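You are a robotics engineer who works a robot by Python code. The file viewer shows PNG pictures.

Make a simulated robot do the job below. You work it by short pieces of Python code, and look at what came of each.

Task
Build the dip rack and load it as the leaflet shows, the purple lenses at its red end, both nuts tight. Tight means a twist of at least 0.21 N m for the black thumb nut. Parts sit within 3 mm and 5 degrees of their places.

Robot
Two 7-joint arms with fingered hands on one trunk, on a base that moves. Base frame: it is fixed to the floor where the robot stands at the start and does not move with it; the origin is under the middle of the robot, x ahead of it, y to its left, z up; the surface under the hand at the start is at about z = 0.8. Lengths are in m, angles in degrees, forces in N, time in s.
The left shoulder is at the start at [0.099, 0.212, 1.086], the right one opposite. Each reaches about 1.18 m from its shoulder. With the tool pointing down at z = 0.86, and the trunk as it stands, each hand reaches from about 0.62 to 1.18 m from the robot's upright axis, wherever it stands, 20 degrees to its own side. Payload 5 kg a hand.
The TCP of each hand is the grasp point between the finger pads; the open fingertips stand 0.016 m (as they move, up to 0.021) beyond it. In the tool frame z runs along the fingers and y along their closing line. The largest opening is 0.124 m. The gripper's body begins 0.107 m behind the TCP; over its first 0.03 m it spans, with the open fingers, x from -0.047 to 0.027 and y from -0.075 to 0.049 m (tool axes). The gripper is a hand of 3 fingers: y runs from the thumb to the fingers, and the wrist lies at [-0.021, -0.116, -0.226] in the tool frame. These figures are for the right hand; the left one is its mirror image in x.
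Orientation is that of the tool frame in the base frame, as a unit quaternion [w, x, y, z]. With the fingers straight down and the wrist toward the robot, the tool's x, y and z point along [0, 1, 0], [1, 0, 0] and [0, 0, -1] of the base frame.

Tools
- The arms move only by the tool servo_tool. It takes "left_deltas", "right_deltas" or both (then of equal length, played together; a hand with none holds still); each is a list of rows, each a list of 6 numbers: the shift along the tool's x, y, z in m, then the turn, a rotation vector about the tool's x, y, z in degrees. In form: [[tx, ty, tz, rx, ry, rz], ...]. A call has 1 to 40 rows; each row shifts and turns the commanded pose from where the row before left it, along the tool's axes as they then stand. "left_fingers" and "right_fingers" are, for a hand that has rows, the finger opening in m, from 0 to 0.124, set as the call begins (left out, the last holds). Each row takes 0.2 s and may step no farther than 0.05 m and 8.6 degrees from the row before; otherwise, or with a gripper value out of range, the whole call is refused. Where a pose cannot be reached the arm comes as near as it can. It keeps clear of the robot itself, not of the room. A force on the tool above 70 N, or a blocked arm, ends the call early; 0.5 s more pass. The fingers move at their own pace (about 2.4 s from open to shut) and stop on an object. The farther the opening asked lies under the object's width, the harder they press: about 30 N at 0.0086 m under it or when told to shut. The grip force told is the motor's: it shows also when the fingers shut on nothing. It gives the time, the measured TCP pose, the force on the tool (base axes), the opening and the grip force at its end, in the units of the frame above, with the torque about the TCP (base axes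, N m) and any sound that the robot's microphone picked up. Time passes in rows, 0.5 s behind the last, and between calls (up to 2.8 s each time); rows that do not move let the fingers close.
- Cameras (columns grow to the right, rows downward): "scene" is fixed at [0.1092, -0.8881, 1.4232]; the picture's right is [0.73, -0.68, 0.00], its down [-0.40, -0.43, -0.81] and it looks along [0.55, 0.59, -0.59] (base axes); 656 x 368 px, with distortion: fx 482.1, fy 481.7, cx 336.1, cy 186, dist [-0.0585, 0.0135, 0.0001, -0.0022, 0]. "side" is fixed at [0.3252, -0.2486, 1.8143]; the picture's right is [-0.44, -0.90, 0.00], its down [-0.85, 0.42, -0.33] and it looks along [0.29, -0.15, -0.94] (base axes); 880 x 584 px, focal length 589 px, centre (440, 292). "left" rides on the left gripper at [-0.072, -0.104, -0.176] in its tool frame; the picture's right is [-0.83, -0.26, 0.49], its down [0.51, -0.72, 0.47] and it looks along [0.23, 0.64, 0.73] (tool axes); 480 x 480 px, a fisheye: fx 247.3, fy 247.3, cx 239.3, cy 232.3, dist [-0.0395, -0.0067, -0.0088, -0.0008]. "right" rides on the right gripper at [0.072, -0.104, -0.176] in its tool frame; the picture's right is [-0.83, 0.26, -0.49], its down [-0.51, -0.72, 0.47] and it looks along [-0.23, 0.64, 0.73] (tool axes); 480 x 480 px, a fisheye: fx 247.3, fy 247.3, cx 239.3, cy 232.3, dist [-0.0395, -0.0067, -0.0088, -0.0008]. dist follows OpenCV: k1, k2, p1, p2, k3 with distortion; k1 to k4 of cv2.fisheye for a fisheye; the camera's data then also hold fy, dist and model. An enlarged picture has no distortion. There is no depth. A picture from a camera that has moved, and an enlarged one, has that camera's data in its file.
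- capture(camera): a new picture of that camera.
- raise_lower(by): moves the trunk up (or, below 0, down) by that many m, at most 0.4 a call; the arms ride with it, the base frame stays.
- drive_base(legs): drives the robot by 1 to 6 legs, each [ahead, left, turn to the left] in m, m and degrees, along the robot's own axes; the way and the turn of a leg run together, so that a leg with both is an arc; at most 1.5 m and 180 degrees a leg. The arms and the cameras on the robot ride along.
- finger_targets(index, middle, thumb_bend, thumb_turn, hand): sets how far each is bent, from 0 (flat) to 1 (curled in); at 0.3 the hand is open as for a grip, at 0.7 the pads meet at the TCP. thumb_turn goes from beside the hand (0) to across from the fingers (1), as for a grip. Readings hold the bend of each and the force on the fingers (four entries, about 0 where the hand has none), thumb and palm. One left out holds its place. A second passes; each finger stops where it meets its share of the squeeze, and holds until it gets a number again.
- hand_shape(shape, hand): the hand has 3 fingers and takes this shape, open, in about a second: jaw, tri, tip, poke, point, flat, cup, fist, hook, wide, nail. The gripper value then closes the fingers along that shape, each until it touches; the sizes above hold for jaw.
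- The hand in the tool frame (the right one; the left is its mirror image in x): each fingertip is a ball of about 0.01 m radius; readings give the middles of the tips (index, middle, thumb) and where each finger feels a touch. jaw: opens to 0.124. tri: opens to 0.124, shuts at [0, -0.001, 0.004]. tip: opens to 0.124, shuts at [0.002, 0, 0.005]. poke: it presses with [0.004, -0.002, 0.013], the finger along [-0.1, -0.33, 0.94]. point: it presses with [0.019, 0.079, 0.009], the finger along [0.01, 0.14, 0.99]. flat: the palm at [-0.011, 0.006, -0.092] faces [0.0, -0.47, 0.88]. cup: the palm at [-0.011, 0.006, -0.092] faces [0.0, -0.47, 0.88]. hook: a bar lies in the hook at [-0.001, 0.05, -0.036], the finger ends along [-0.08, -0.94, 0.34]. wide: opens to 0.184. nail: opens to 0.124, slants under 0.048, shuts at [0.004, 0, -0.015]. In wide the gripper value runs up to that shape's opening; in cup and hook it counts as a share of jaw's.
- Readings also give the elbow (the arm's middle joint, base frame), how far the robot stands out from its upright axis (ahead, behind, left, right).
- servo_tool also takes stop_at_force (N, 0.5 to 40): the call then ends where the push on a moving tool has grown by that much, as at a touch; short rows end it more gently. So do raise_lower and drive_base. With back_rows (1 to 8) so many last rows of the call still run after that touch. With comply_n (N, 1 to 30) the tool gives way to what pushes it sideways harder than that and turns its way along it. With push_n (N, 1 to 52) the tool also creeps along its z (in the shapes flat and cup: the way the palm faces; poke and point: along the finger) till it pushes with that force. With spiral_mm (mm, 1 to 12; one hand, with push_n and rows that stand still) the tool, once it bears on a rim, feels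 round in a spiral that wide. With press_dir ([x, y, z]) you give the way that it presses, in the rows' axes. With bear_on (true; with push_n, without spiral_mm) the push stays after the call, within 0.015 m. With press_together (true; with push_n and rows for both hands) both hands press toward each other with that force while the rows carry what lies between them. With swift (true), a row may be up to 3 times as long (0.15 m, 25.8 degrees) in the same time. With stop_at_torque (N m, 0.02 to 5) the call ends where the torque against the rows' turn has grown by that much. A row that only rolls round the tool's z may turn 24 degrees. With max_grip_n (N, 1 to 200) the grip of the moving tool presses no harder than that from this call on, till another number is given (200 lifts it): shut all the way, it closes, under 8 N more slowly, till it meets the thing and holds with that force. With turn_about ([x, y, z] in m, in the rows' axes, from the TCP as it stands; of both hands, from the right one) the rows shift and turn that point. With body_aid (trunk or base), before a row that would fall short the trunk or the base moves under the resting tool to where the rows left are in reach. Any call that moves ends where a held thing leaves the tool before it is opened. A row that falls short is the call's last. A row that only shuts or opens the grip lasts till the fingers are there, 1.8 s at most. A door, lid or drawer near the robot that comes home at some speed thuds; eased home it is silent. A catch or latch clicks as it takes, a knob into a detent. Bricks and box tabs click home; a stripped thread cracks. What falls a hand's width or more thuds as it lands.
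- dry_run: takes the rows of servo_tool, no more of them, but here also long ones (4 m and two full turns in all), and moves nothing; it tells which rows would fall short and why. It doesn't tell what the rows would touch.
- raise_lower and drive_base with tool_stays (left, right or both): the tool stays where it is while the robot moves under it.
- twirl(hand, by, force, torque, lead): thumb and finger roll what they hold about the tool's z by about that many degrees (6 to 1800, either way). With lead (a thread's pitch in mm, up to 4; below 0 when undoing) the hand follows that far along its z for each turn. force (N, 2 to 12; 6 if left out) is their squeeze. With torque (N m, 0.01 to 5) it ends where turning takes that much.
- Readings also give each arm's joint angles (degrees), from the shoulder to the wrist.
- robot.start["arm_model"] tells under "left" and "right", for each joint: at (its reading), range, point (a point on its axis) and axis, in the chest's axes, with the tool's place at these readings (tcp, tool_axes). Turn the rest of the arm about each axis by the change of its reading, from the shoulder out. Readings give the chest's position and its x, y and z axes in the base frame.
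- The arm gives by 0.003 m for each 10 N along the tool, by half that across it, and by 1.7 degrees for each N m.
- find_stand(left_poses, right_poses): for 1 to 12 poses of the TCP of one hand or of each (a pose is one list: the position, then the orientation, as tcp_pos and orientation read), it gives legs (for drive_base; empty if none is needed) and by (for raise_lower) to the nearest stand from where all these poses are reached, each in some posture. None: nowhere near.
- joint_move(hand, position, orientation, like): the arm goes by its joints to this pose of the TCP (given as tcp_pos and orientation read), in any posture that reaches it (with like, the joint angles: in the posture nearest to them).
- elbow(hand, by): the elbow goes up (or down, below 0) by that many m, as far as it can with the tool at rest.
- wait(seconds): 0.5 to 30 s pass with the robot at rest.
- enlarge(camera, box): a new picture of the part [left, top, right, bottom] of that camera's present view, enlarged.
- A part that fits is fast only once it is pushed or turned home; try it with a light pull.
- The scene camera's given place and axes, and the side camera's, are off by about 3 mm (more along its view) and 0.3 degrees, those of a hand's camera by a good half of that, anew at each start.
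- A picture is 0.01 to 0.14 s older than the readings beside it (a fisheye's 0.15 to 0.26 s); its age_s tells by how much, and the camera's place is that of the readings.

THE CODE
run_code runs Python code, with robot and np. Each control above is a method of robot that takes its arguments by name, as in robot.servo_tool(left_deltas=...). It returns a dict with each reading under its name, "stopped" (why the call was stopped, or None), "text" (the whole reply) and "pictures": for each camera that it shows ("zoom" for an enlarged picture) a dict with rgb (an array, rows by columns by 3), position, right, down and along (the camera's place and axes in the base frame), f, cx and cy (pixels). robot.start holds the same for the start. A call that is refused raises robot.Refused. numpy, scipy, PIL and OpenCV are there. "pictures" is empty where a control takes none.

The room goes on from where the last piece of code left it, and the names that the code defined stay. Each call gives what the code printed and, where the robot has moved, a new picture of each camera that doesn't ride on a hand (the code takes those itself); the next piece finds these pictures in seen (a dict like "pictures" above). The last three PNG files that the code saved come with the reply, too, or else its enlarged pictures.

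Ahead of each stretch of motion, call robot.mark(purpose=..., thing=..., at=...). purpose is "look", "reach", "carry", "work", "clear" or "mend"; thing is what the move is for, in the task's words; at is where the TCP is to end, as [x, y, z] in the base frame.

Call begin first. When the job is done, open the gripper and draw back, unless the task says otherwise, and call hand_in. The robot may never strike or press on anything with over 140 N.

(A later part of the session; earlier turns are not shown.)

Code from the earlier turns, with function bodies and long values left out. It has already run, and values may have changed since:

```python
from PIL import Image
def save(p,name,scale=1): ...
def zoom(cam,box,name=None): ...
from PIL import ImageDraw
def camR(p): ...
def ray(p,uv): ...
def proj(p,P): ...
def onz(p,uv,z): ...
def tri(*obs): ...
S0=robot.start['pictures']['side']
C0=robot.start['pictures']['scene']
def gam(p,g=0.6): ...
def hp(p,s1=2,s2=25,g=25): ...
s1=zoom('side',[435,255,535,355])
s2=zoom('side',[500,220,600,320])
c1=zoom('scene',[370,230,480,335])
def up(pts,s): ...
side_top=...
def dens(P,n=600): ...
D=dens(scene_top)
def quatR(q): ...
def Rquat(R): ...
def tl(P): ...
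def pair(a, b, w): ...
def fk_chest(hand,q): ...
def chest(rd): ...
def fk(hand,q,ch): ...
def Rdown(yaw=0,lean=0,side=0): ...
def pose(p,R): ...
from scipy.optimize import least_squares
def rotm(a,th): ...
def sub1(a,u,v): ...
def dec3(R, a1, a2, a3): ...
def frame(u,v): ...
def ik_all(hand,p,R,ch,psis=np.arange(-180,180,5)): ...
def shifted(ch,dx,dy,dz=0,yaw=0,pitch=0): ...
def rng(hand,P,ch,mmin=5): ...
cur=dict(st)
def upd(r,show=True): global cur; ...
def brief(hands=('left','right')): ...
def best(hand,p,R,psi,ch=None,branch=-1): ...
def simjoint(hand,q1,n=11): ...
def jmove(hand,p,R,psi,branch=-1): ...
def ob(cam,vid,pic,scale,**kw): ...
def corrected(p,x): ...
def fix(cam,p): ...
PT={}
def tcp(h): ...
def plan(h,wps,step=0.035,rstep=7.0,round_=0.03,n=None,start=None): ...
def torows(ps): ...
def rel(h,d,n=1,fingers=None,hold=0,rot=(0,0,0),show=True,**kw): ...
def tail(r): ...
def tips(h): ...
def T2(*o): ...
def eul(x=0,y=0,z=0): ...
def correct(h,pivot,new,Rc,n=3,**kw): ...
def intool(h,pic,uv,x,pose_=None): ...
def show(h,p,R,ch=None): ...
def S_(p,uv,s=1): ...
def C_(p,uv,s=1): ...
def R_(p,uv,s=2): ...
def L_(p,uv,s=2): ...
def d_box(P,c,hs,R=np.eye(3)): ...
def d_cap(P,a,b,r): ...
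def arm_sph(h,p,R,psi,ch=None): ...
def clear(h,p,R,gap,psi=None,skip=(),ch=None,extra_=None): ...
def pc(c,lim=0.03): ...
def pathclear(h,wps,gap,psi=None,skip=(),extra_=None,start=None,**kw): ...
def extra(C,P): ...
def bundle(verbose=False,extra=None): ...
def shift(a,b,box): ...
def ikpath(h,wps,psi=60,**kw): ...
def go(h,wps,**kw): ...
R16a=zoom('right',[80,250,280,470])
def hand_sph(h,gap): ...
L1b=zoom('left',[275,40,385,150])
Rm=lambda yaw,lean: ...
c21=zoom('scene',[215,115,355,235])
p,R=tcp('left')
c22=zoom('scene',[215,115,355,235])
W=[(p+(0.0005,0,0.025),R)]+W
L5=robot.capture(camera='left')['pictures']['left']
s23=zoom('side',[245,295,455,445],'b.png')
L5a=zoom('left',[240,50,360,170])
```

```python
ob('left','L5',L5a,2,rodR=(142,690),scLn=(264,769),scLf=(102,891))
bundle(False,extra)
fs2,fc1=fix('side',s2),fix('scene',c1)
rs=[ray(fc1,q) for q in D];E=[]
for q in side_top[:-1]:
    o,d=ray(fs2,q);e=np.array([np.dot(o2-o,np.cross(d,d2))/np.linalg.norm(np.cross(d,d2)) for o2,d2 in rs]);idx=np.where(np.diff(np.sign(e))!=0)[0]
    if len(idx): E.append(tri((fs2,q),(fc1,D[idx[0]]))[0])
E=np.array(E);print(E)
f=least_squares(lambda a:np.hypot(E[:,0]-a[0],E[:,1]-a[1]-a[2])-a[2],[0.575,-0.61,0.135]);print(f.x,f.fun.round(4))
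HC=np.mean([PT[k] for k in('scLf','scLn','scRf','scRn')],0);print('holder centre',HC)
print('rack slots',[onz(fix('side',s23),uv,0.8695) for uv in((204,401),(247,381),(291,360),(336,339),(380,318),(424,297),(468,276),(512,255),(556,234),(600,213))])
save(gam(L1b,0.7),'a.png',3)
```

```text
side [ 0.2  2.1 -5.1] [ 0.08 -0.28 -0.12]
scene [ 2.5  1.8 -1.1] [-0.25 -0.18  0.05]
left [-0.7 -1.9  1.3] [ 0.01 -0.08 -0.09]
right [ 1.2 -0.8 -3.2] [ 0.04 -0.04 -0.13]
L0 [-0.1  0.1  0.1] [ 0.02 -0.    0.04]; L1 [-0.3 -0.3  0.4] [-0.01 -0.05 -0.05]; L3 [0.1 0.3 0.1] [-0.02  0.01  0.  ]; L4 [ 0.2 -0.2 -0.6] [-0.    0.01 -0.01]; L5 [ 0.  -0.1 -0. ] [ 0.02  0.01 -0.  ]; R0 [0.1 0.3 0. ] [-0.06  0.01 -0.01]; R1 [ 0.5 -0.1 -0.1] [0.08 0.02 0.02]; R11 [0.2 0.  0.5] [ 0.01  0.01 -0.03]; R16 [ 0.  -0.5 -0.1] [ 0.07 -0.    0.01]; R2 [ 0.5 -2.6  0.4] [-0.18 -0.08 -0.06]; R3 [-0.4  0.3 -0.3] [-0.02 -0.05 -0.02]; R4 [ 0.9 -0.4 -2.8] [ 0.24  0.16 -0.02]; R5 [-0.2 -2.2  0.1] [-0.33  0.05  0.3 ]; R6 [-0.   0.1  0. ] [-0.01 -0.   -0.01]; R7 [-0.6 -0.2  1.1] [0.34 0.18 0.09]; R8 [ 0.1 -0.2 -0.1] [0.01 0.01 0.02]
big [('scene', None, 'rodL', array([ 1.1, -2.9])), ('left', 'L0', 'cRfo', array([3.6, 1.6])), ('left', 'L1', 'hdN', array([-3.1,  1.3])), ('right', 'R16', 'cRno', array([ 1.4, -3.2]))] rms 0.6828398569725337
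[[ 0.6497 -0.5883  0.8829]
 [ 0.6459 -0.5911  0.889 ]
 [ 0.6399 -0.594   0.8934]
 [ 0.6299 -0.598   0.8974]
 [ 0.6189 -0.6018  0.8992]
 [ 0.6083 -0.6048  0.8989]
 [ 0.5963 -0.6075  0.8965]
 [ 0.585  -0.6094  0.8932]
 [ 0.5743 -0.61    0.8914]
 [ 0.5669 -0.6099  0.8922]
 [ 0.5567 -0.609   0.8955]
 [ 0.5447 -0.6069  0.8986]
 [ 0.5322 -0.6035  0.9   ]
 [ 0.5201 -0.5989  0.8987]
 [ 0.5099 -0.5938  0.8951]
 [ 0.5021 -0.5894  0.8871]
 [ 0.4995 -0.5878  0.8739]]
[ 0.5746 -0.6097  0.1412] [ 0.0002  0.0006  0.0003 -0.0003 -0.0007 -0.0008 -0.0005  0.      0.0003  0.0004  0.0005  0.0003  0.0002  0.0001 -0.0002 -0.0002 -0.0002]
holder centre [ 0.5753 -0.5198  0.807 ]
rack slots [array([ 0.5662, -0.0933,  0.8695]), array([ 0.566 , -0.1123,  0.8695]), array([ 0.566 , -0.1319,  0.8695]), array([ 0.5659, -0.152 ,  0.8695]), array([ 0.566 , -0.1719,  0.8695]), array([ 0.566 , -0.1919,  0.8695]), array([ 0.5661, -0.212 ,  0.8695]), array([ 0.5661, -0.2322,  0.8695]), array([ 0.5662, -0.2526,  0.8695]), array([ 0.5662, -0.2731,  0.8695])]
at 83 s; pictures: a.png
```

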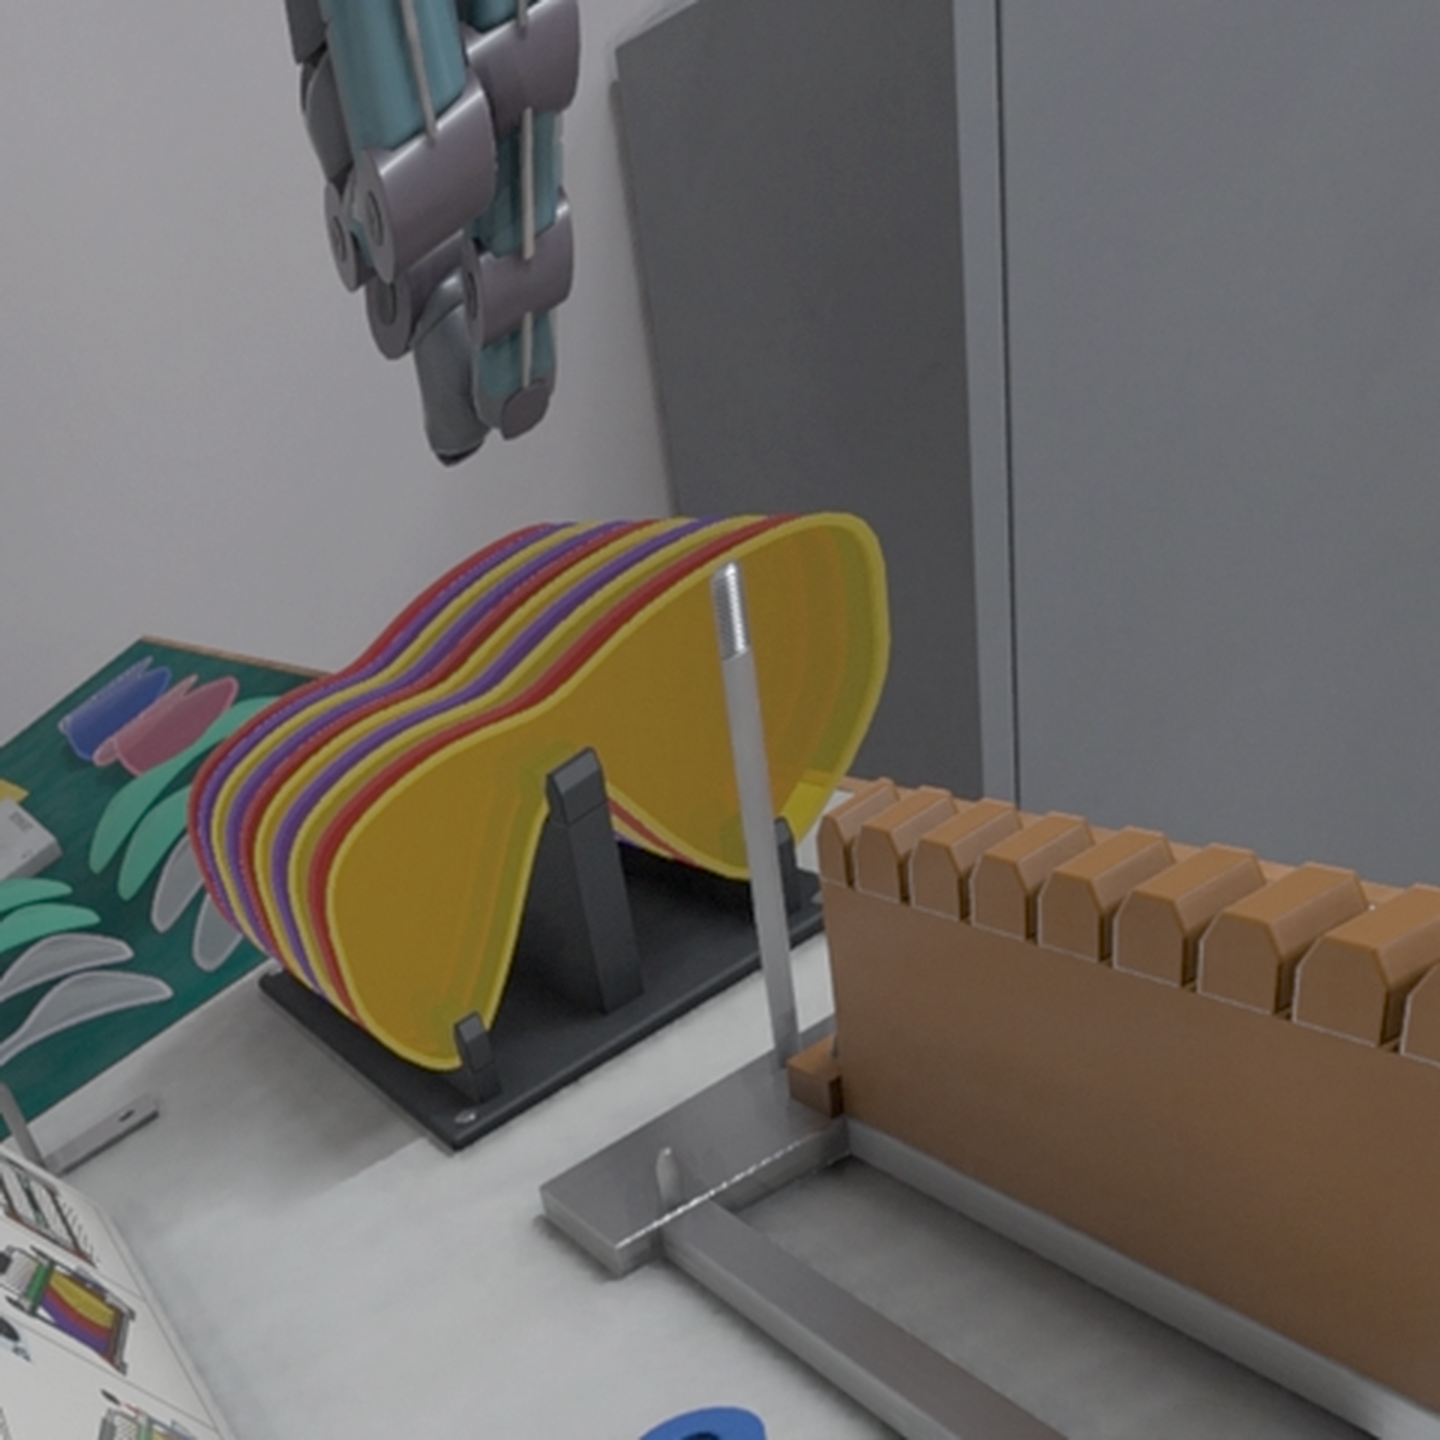

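```python
RL=0.14
def oncyl(p,uv,x0,y0):
    o,d=ray(p,uv);c=np.array([x0,y0+RL]);a=d[:2]@d[:2];b=2*d[:2]@(o[:2]-c);cc=(o[:2]-c)@(o[:2]-c)-RL**2
    ts=[(-b+s*np.sqrt(b*b-4*a*cc))/(2*a) for s in(1,-1)];P=min((o+t*d for t in ts),key=lambda P:P[1])
    return RL*np.arcsin((P[0]-x0)/RL),P[2]
pl=[(540,706),(580,672),(620,638),(680,588),(740,549),(790,524),(830,513),(860,520),(880,548),(888,620),(885,690),(868,745),(835,800),(760,872),(735,879),(700,868),(660,840),(612,795),
(500,722),(460,740),(420,770),(380,808),(350,842),(332,880),(328,925),(340,985),(365,1030),(400,1057),(440,1071),(490,1040),(505,985),(522,920),(538,850),(548,800)]
A=np.array([oncyl(fix('left',L1b),up(q,3),0.5756,-0.4293) for q in pl])
pc1=[(635,228),(600,239),(550,253),(500,271),(460,288),(425,304),(400,321),(383,343),(373,380),(372,420),(385,455),(410,483),(445,501),(475,504),(530,468),(560,422),(590,372),(615,327),(636,293)]
B=np.array([oncyl(fc1,up(q,1.8),0.575,-0.6103) for q in pc1])
import matplotlib;matplotlib.use('Agg');import matplotlib.pyplot as plt
plt.figure(figsize=(12,7));plt.plot(np.abs(A[:18,0]),A[:18,1],'r.');plt.plot(np.abs(A[18:,0]),A[18:,1],'b.');plt.plot(np.abs(B[:,0]),B[:,1],'g+');plt.plot(np.abs(RL*np.arcsin((E[:,0]-0.575)/RL)),E[:,2],'kx');plt.axis('equal');plt.grid();plt.savefig('a.png',dpi=90);plt.close()
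print(A.round(4).tolist());print(B.round(4).tolist())
```

```text
Traceback (most recent call last):
  File "code82", line 12, in <module>
    import matplotlib;matplotlib.use('Agg');import matplotlib.pyplot as plt
    ^^^^^^^^^^^^^^^^^
ModuleNotFoundError: No module named 'matplotlib'
at 83 s; pictures: none, as the robot has not moved
```

```python
def plotpts(sets,name):
    im=Image.new('RGB',(1000,900),'white');dr=ImageDraw.Draw(im)
    for k in range(0,10):
        dr.line([(50+100*k,0),(50+100*k,900)],fill=(220,220,220));dr.line([(0,50+100*k),(1000,50+100*k)],fill=(220,220,220));dr.text((2,50+100*k),'%.2f'%(0.9-0.01*k),fill='black');dr.text((50+100*k,2),'%d'%(10*k),fill='black')
    for P,c in sets:
        for s,z in P:
            x=50+abs(s)*1e4;y=50+(0.9-z)*1e4;dr.ellipse([x-4,y-4,x+4,y+4],fill=c)
    im.save(name)
plotpts([(A[:18],'red'),(A[18:],'blue'),(B,'green'),(np.c_[RL*np.arcsin((E[:,0]-0.575)/RL),E[:,2]],'black')],'a.png')
```

```text
at 83 s; pictures: a.png
```

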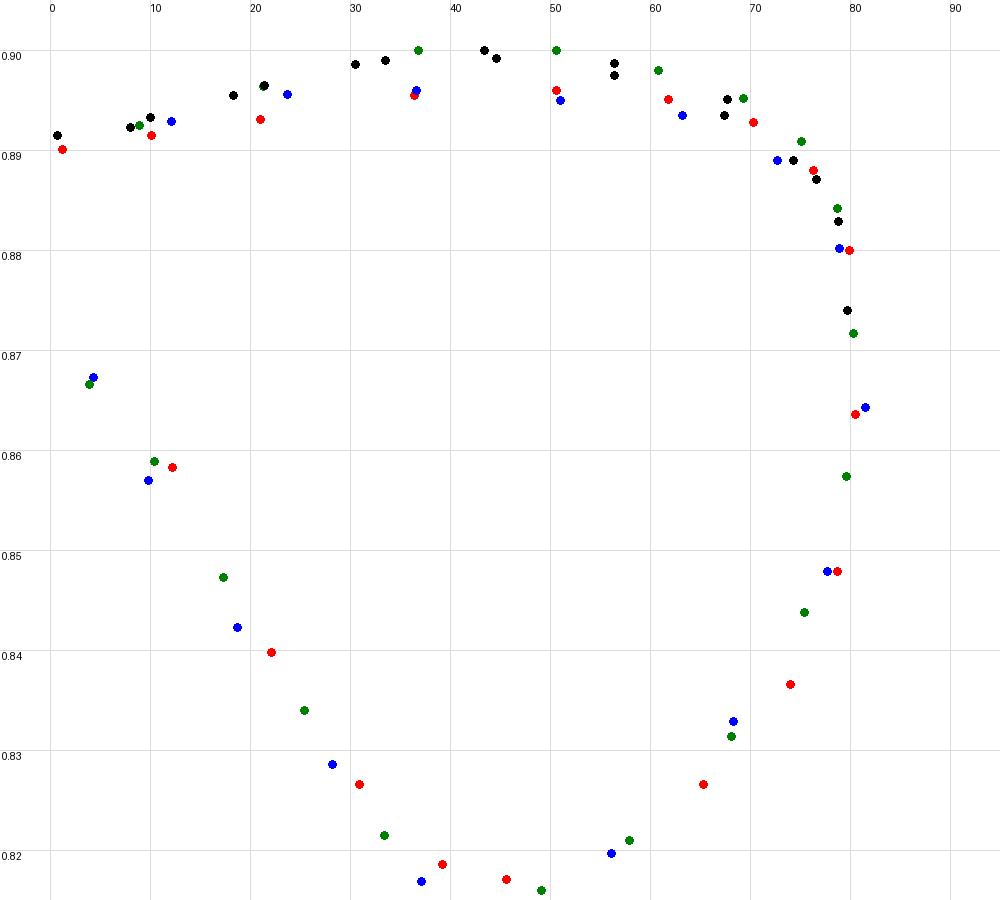

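```python
half=np.array([(0,0.8903),(5,0.8908),(10,0.892),(20,0.8946),(30,0.8964),(40,0.8972),(50,0.897),(60,0.8957),(68,0.8935),(74,0.889),(78.5,0.882),(80,0.874),(80.5,0.864),(78.5,0.849),(74,0.838),(66,0.827),(57,0.8198),(48,0.8162),(41,0.8165),(36,0.819),(29,0.828),(20,0.842),(11,0.858),(4,0.8672),(0,0.869)])
half=np.c_[half[:,0]/1000,half[:,1]-0.8903];ol=dens(np.vstack([half,half[::-1][1:]*[-1,1]]),400)
def lenspts(side=0): 
    r_=RL-side*0.001;a=ol[:,0]/RL;return np.c_[r_*np.sin(a),RL-r_*np.cos(a),ol[:,1]]
def overlay(cam,pic,poses,name,scale=1.5,g=0.7,pts=None,col=(0,255,255)):
    im=Image.fromarray(gam(pic,g));im=im.resize((int(im.width*scale),int(im.height*scale)),Image.LANCZOS);dr=ImageDraw.Draw(im);fp=fix(cam,pic)
    for o,R in poses:
        for sd in(-1,1):
            uv=(proj(fp,np.array(o)+lenspts(sd)@R.T)+.5)*scale-.5
            for x,y in uv[::3]: dr.ellipse([x-0.8,y-0.8,x+0.8,y+0.8],fill=col if sd<0 else (255,255,255))
    if pts is not None:
        for x,y in (proj(fp,pts)+.5)*scale-.5: dr.line([x-5,y,x+5,y],fill=(0,255,0));dr.line([x,y-5,x,y+5],fill=(0,255,0))
    im.save(name)
RH=eul(0,0,-0.2)
HS=[np.array([HC[0],HC[1],0.8903])+RH@[0,0.09-0.02*k,0] for k in range(10)]
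overlay('side',s1,[(HS[k],RH) for k in(0,2,4)],'a.png',1.5)
overlay('side',s2,[(HS[k],RH) for k in(5,7,9)],'b.png',1.5)
overlay('right',R16a,[(HS[k],RH) for k in(0,2,4,7,9)],'c.png',3)
```

```text
at 83 s; pictures: a.png, b.png, c.png
```

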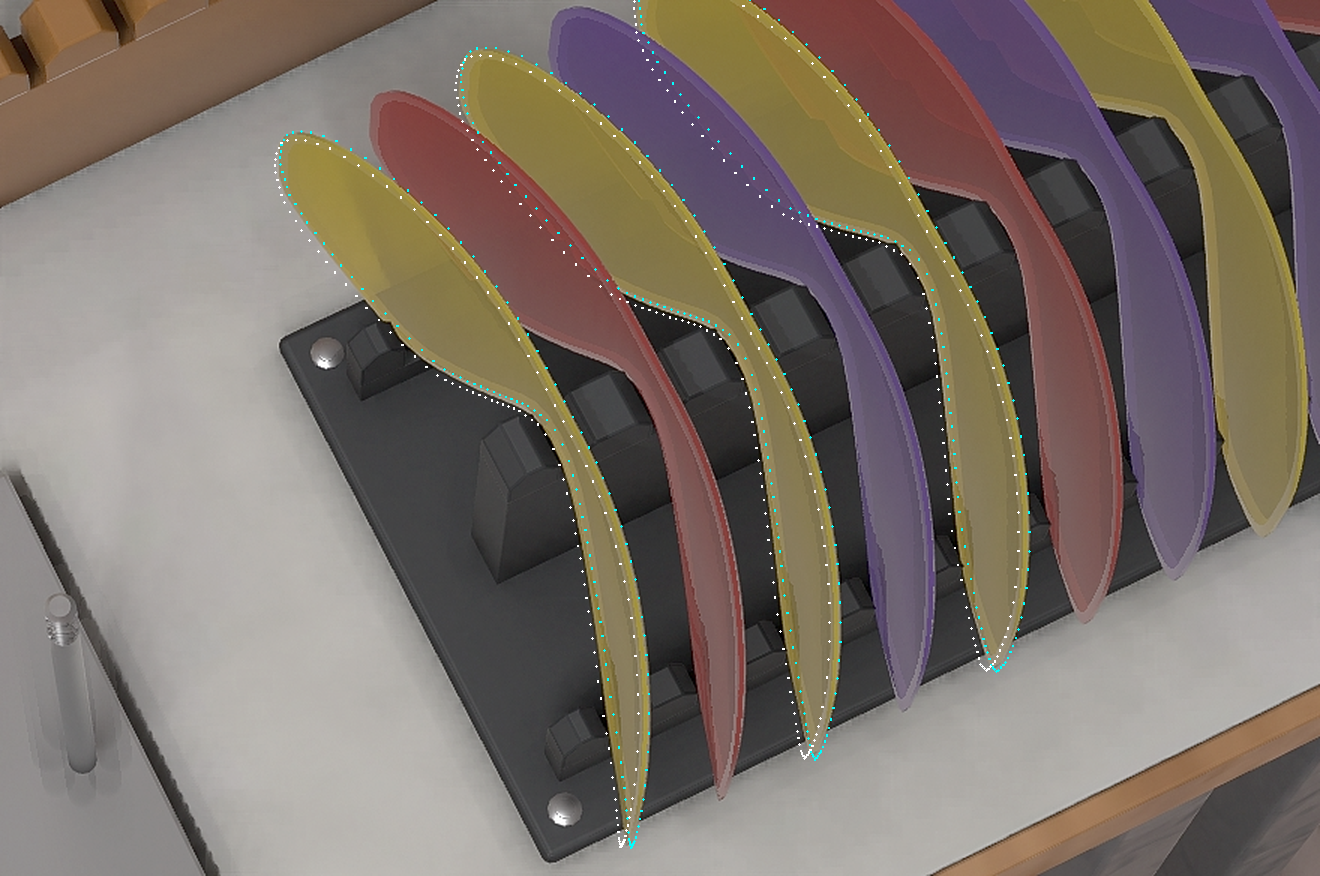

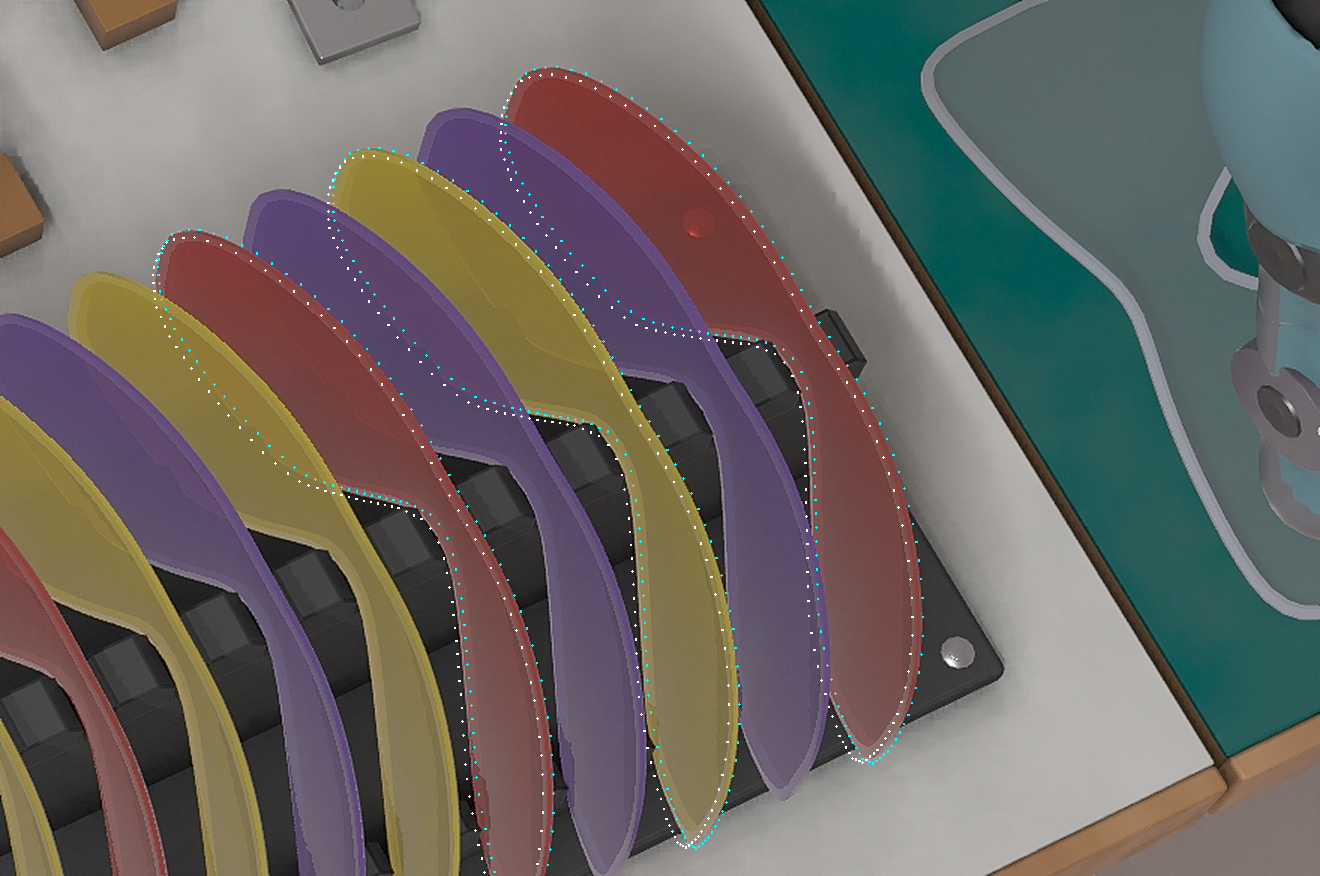

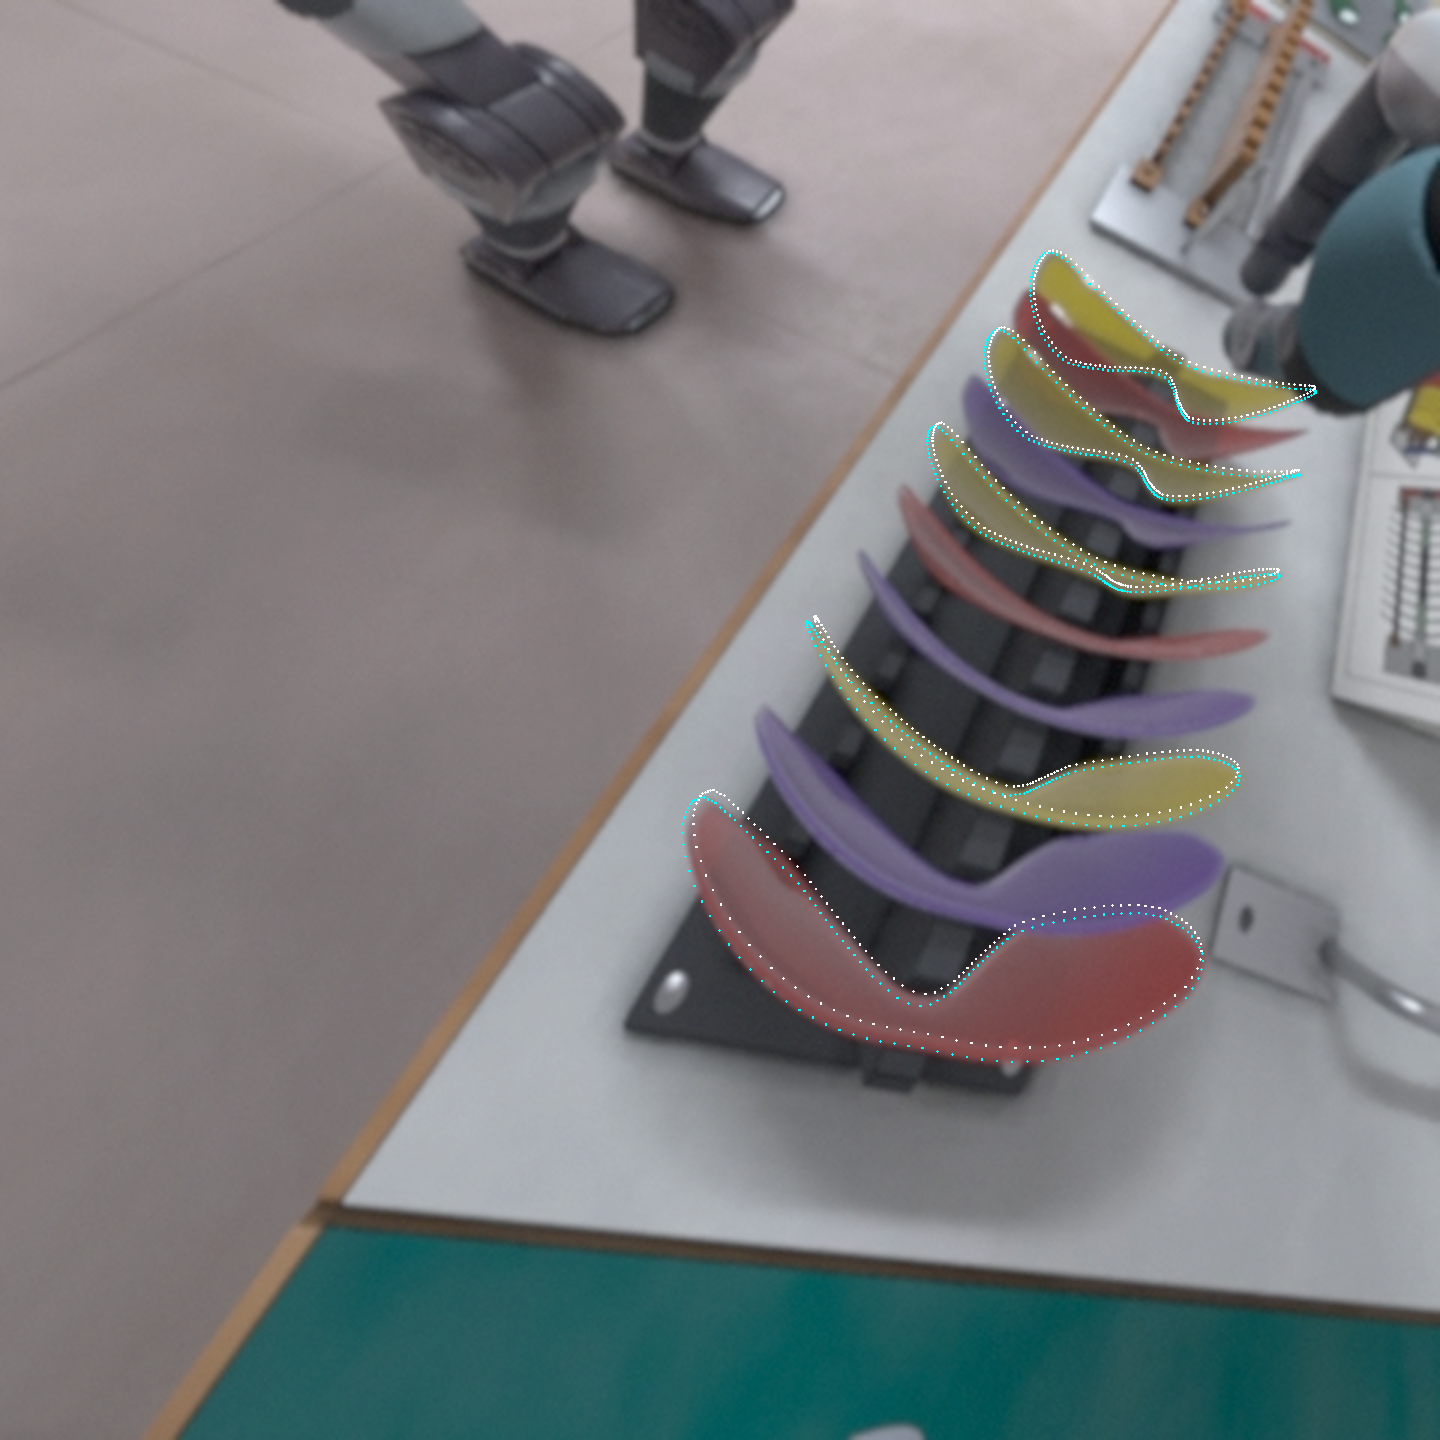

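```python
def pinch(h):
    p,R=tcp(h);T=np.array(cur[h+'_fingertips']);a=p+R@T[0];b=p+R@T[2];d=a-b
    return (a+b)/2,np.linalg.norm(d),np.degrees(np.arctan2(d[1],d[0])),np.degrees(np.arcsin(d[2]/np.linalg.norm(d)))
MT=np.array([0.0015,-0.0013,0.0042]);RLens=Rdown(81,3.5)
M=HS[0]+[0,0.0008,0.014]
robot.mark(purpose='reach',thing='yellow lens',at=list(map(float,HS[0]+[0,0,-0.002]-RLens@MT)))
r=go('right',[(M-RLens@MT,RLens)],step=0.02,hold=2)
tips('right');print(pinch('right'),M)
def fingers_overlay(cam,box,name,scale=2,lens=()):
    z=zoom(cam,box);p,R=tcp('right');T=np.array(cur['right_fingertips'])
    overlay(cam,z,list(lens),name,scale,0.6,pts=(p+T@R.T)[[0,2]]);return z
z=fingers_overlay('right',[170,230,300,360],'a.png',2,[(HS[0],RH)])
z=fingers_overlay('scene',[325,170,405,250],'b.png',2,[(HS[0],RH)])
z=fingers_overlay('side',[440,255,520,335],'c.png',1.5,[(HS[0],RH)])
```

```text
t 84.1 stopped: None | base [-0.0308, -0.2179, 0.3] chest [0.0215, -0.2156, 1.2583] 26.2
right [0.5771, -0.426, 0.9092] [0.001, 0.08, 0.996, 0.032] F [-0.1, 0.9, -0.1] M [-0.01, 0.02, -0.02] gap 0.0026 grip 0.1 tip
    q [83.2, 65.1, -65.5, 113.3, 101.8, -57.9, -43.0] elbow [0.2432, -0.8476, 1.137]
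   >> ['left_mean force: [-0.37, 0.17, -0.06]', 'right_mean force: [0.02, 0.22, -0.47]']
right tips tool [[0.0025, 0.0113, 0.0047], [-0.0129, -0.0039, -0.0567], [-0.0001, -0.0132, 0.0039]] 
   base [[0.5765, -0.4142, 0.9052], [0.5888, -0.4355, 0.9655], [0.5751, -0.4388, 0.9045]] forces [0.0, 0.0, 0.0, 0.1, 0.0, 0.0]
(array([ 0.5758, -0.4265,  0.9049]), np.float64(0.024650557803019384), np.float64(86.87317150121616), np.float64(1.8046723825120274)) [ 0.5757 -0.429   0.9043]
at 84 s; pictures: scene, side, a.png, b.png, c.png
```

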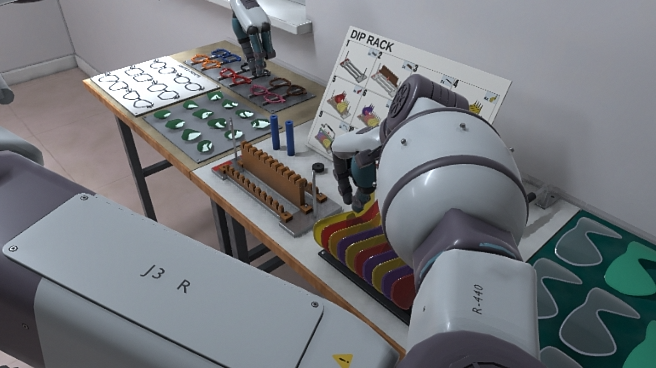

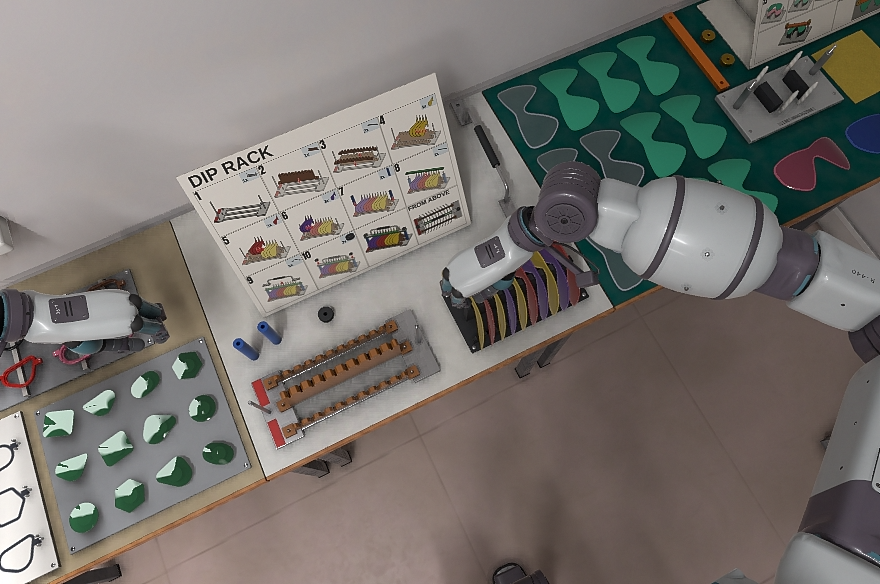

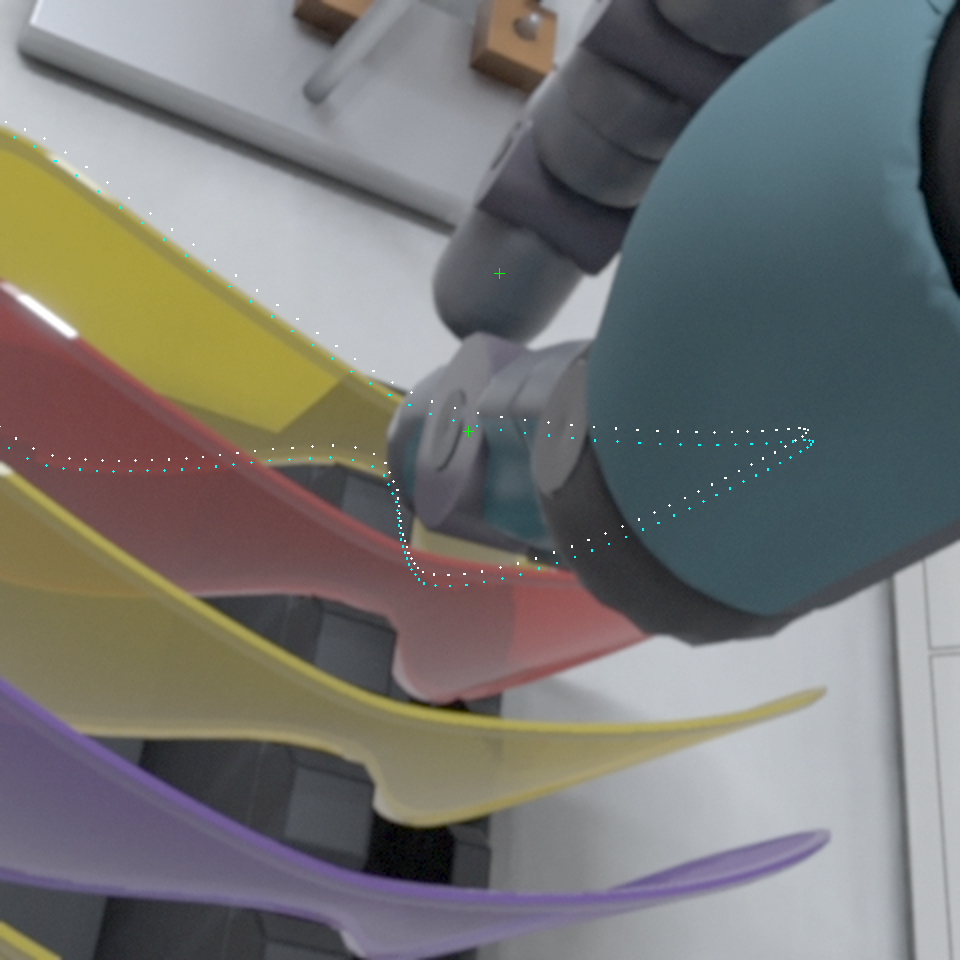

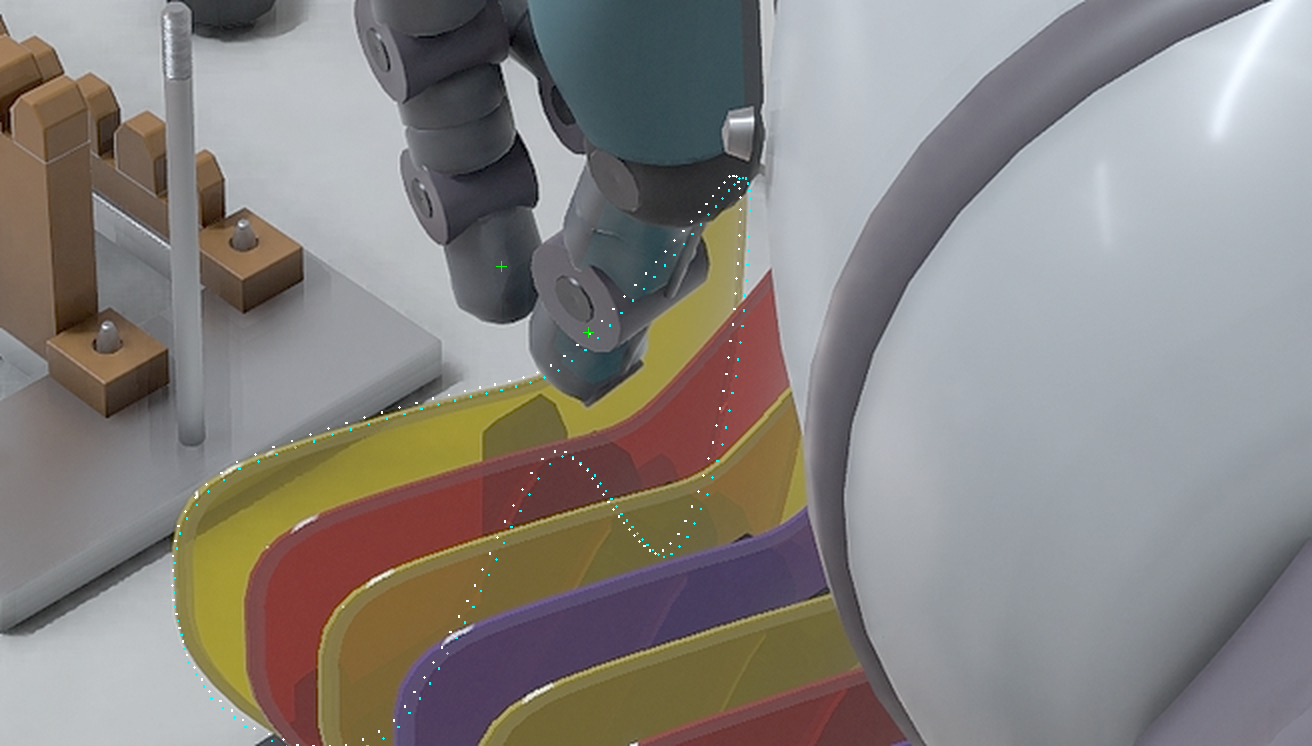

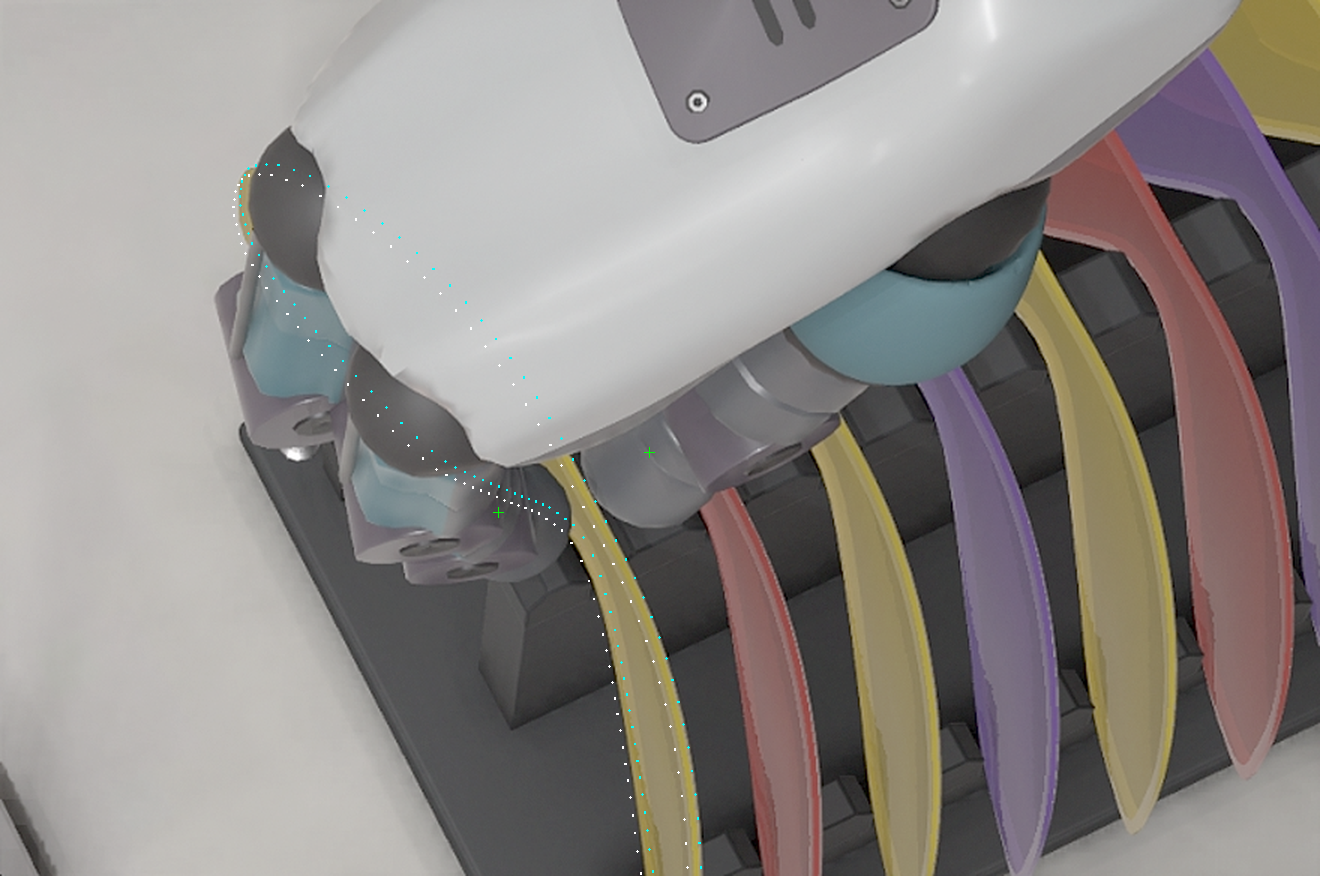

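```python
MT=np.array([0.0014,-0.001,0.0042])
def mid(h='right'):
    p,R=tcp(h);return p+R@MT
p,R=tcp('right');m=mid()
d1=HS[0]+[0,0.0012,0.009]-m;d2=HS[0]+[0,0.0012,-0.002]-m
r=go('right',[(p+d1,R),(p+d2,R)],step=0.003,round_=0.001,stop_at_force=2,hold=2)
tips('right');print(mid()-HS[0])
def look3(k,lens=None):
    P=HS[k] if np.isscalar(k) else k;lens=lens if lens is not None else [(P,RH)]
    fingers_overlay('right',[170,230,300,360],'a.png',2,lens)
    u,v=proj(C0,P)[0];fingers_overlay('scene',[int(u-45),int(v-45),int(u+35),int(v+35)],'b.png',2,lens)
    u,v=proj(S0,P)[0];fingers_overlay('side',[int(u-45),int(v-35),int(u+45),int(v+55)],'c.png',1.4,lens)
look3(0,[(HS[0],RH),(HS[1],RH)])
```

```text
t 86.1 stopped: stopped in row 7 (right hand): the force on the tool changed by as much as was asked; the commanded pose now lies on the row's line, as far along as the tool got | base [-0.0308, -0.218, 0.3] chest [0.0215, -0.2155, 1.2583] 26.2
right [0.5771, -0.4274, 0.8979] [0.002, 0.08, 0.996, 0.032] F [-0.3, 1.2, 1.4] M [-0.01, 0.0, -0.02] gap 0.0039 grip 0.0 tip
    q [82.2, 65.0, -65.6, 112.9, 101.4, -57.3, -43.8] elbow [0.2403, -0.8464, 1.1318]
   >> ["stopped in row 7 (right hand): the force on the tool changed by as much as was asked; the commanded pose now lies on the row's line, as far along as the tool got", 'right_touch: [-, -, [-0.0001, -0.0191, 0.0052]]']
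right tips tool [[0.0025, 0.0113, 0.0047], [-0.0129, -0.0039, -0.0567], [0.0002, -0.0119, 0.0024]] 
   base [[0.5765, -0.4156, 0.8939], [0.5887, -0.4369, 0.9542], [0.575, -0.4389, 0.8947]] forces [0.0, 0.0, 0.0, 0.0, 1.6, 0.0]
[-0.0001  0.0019  0.0033]
at 86 s; pictures: scene, side, a.png, b.png, c.png
```

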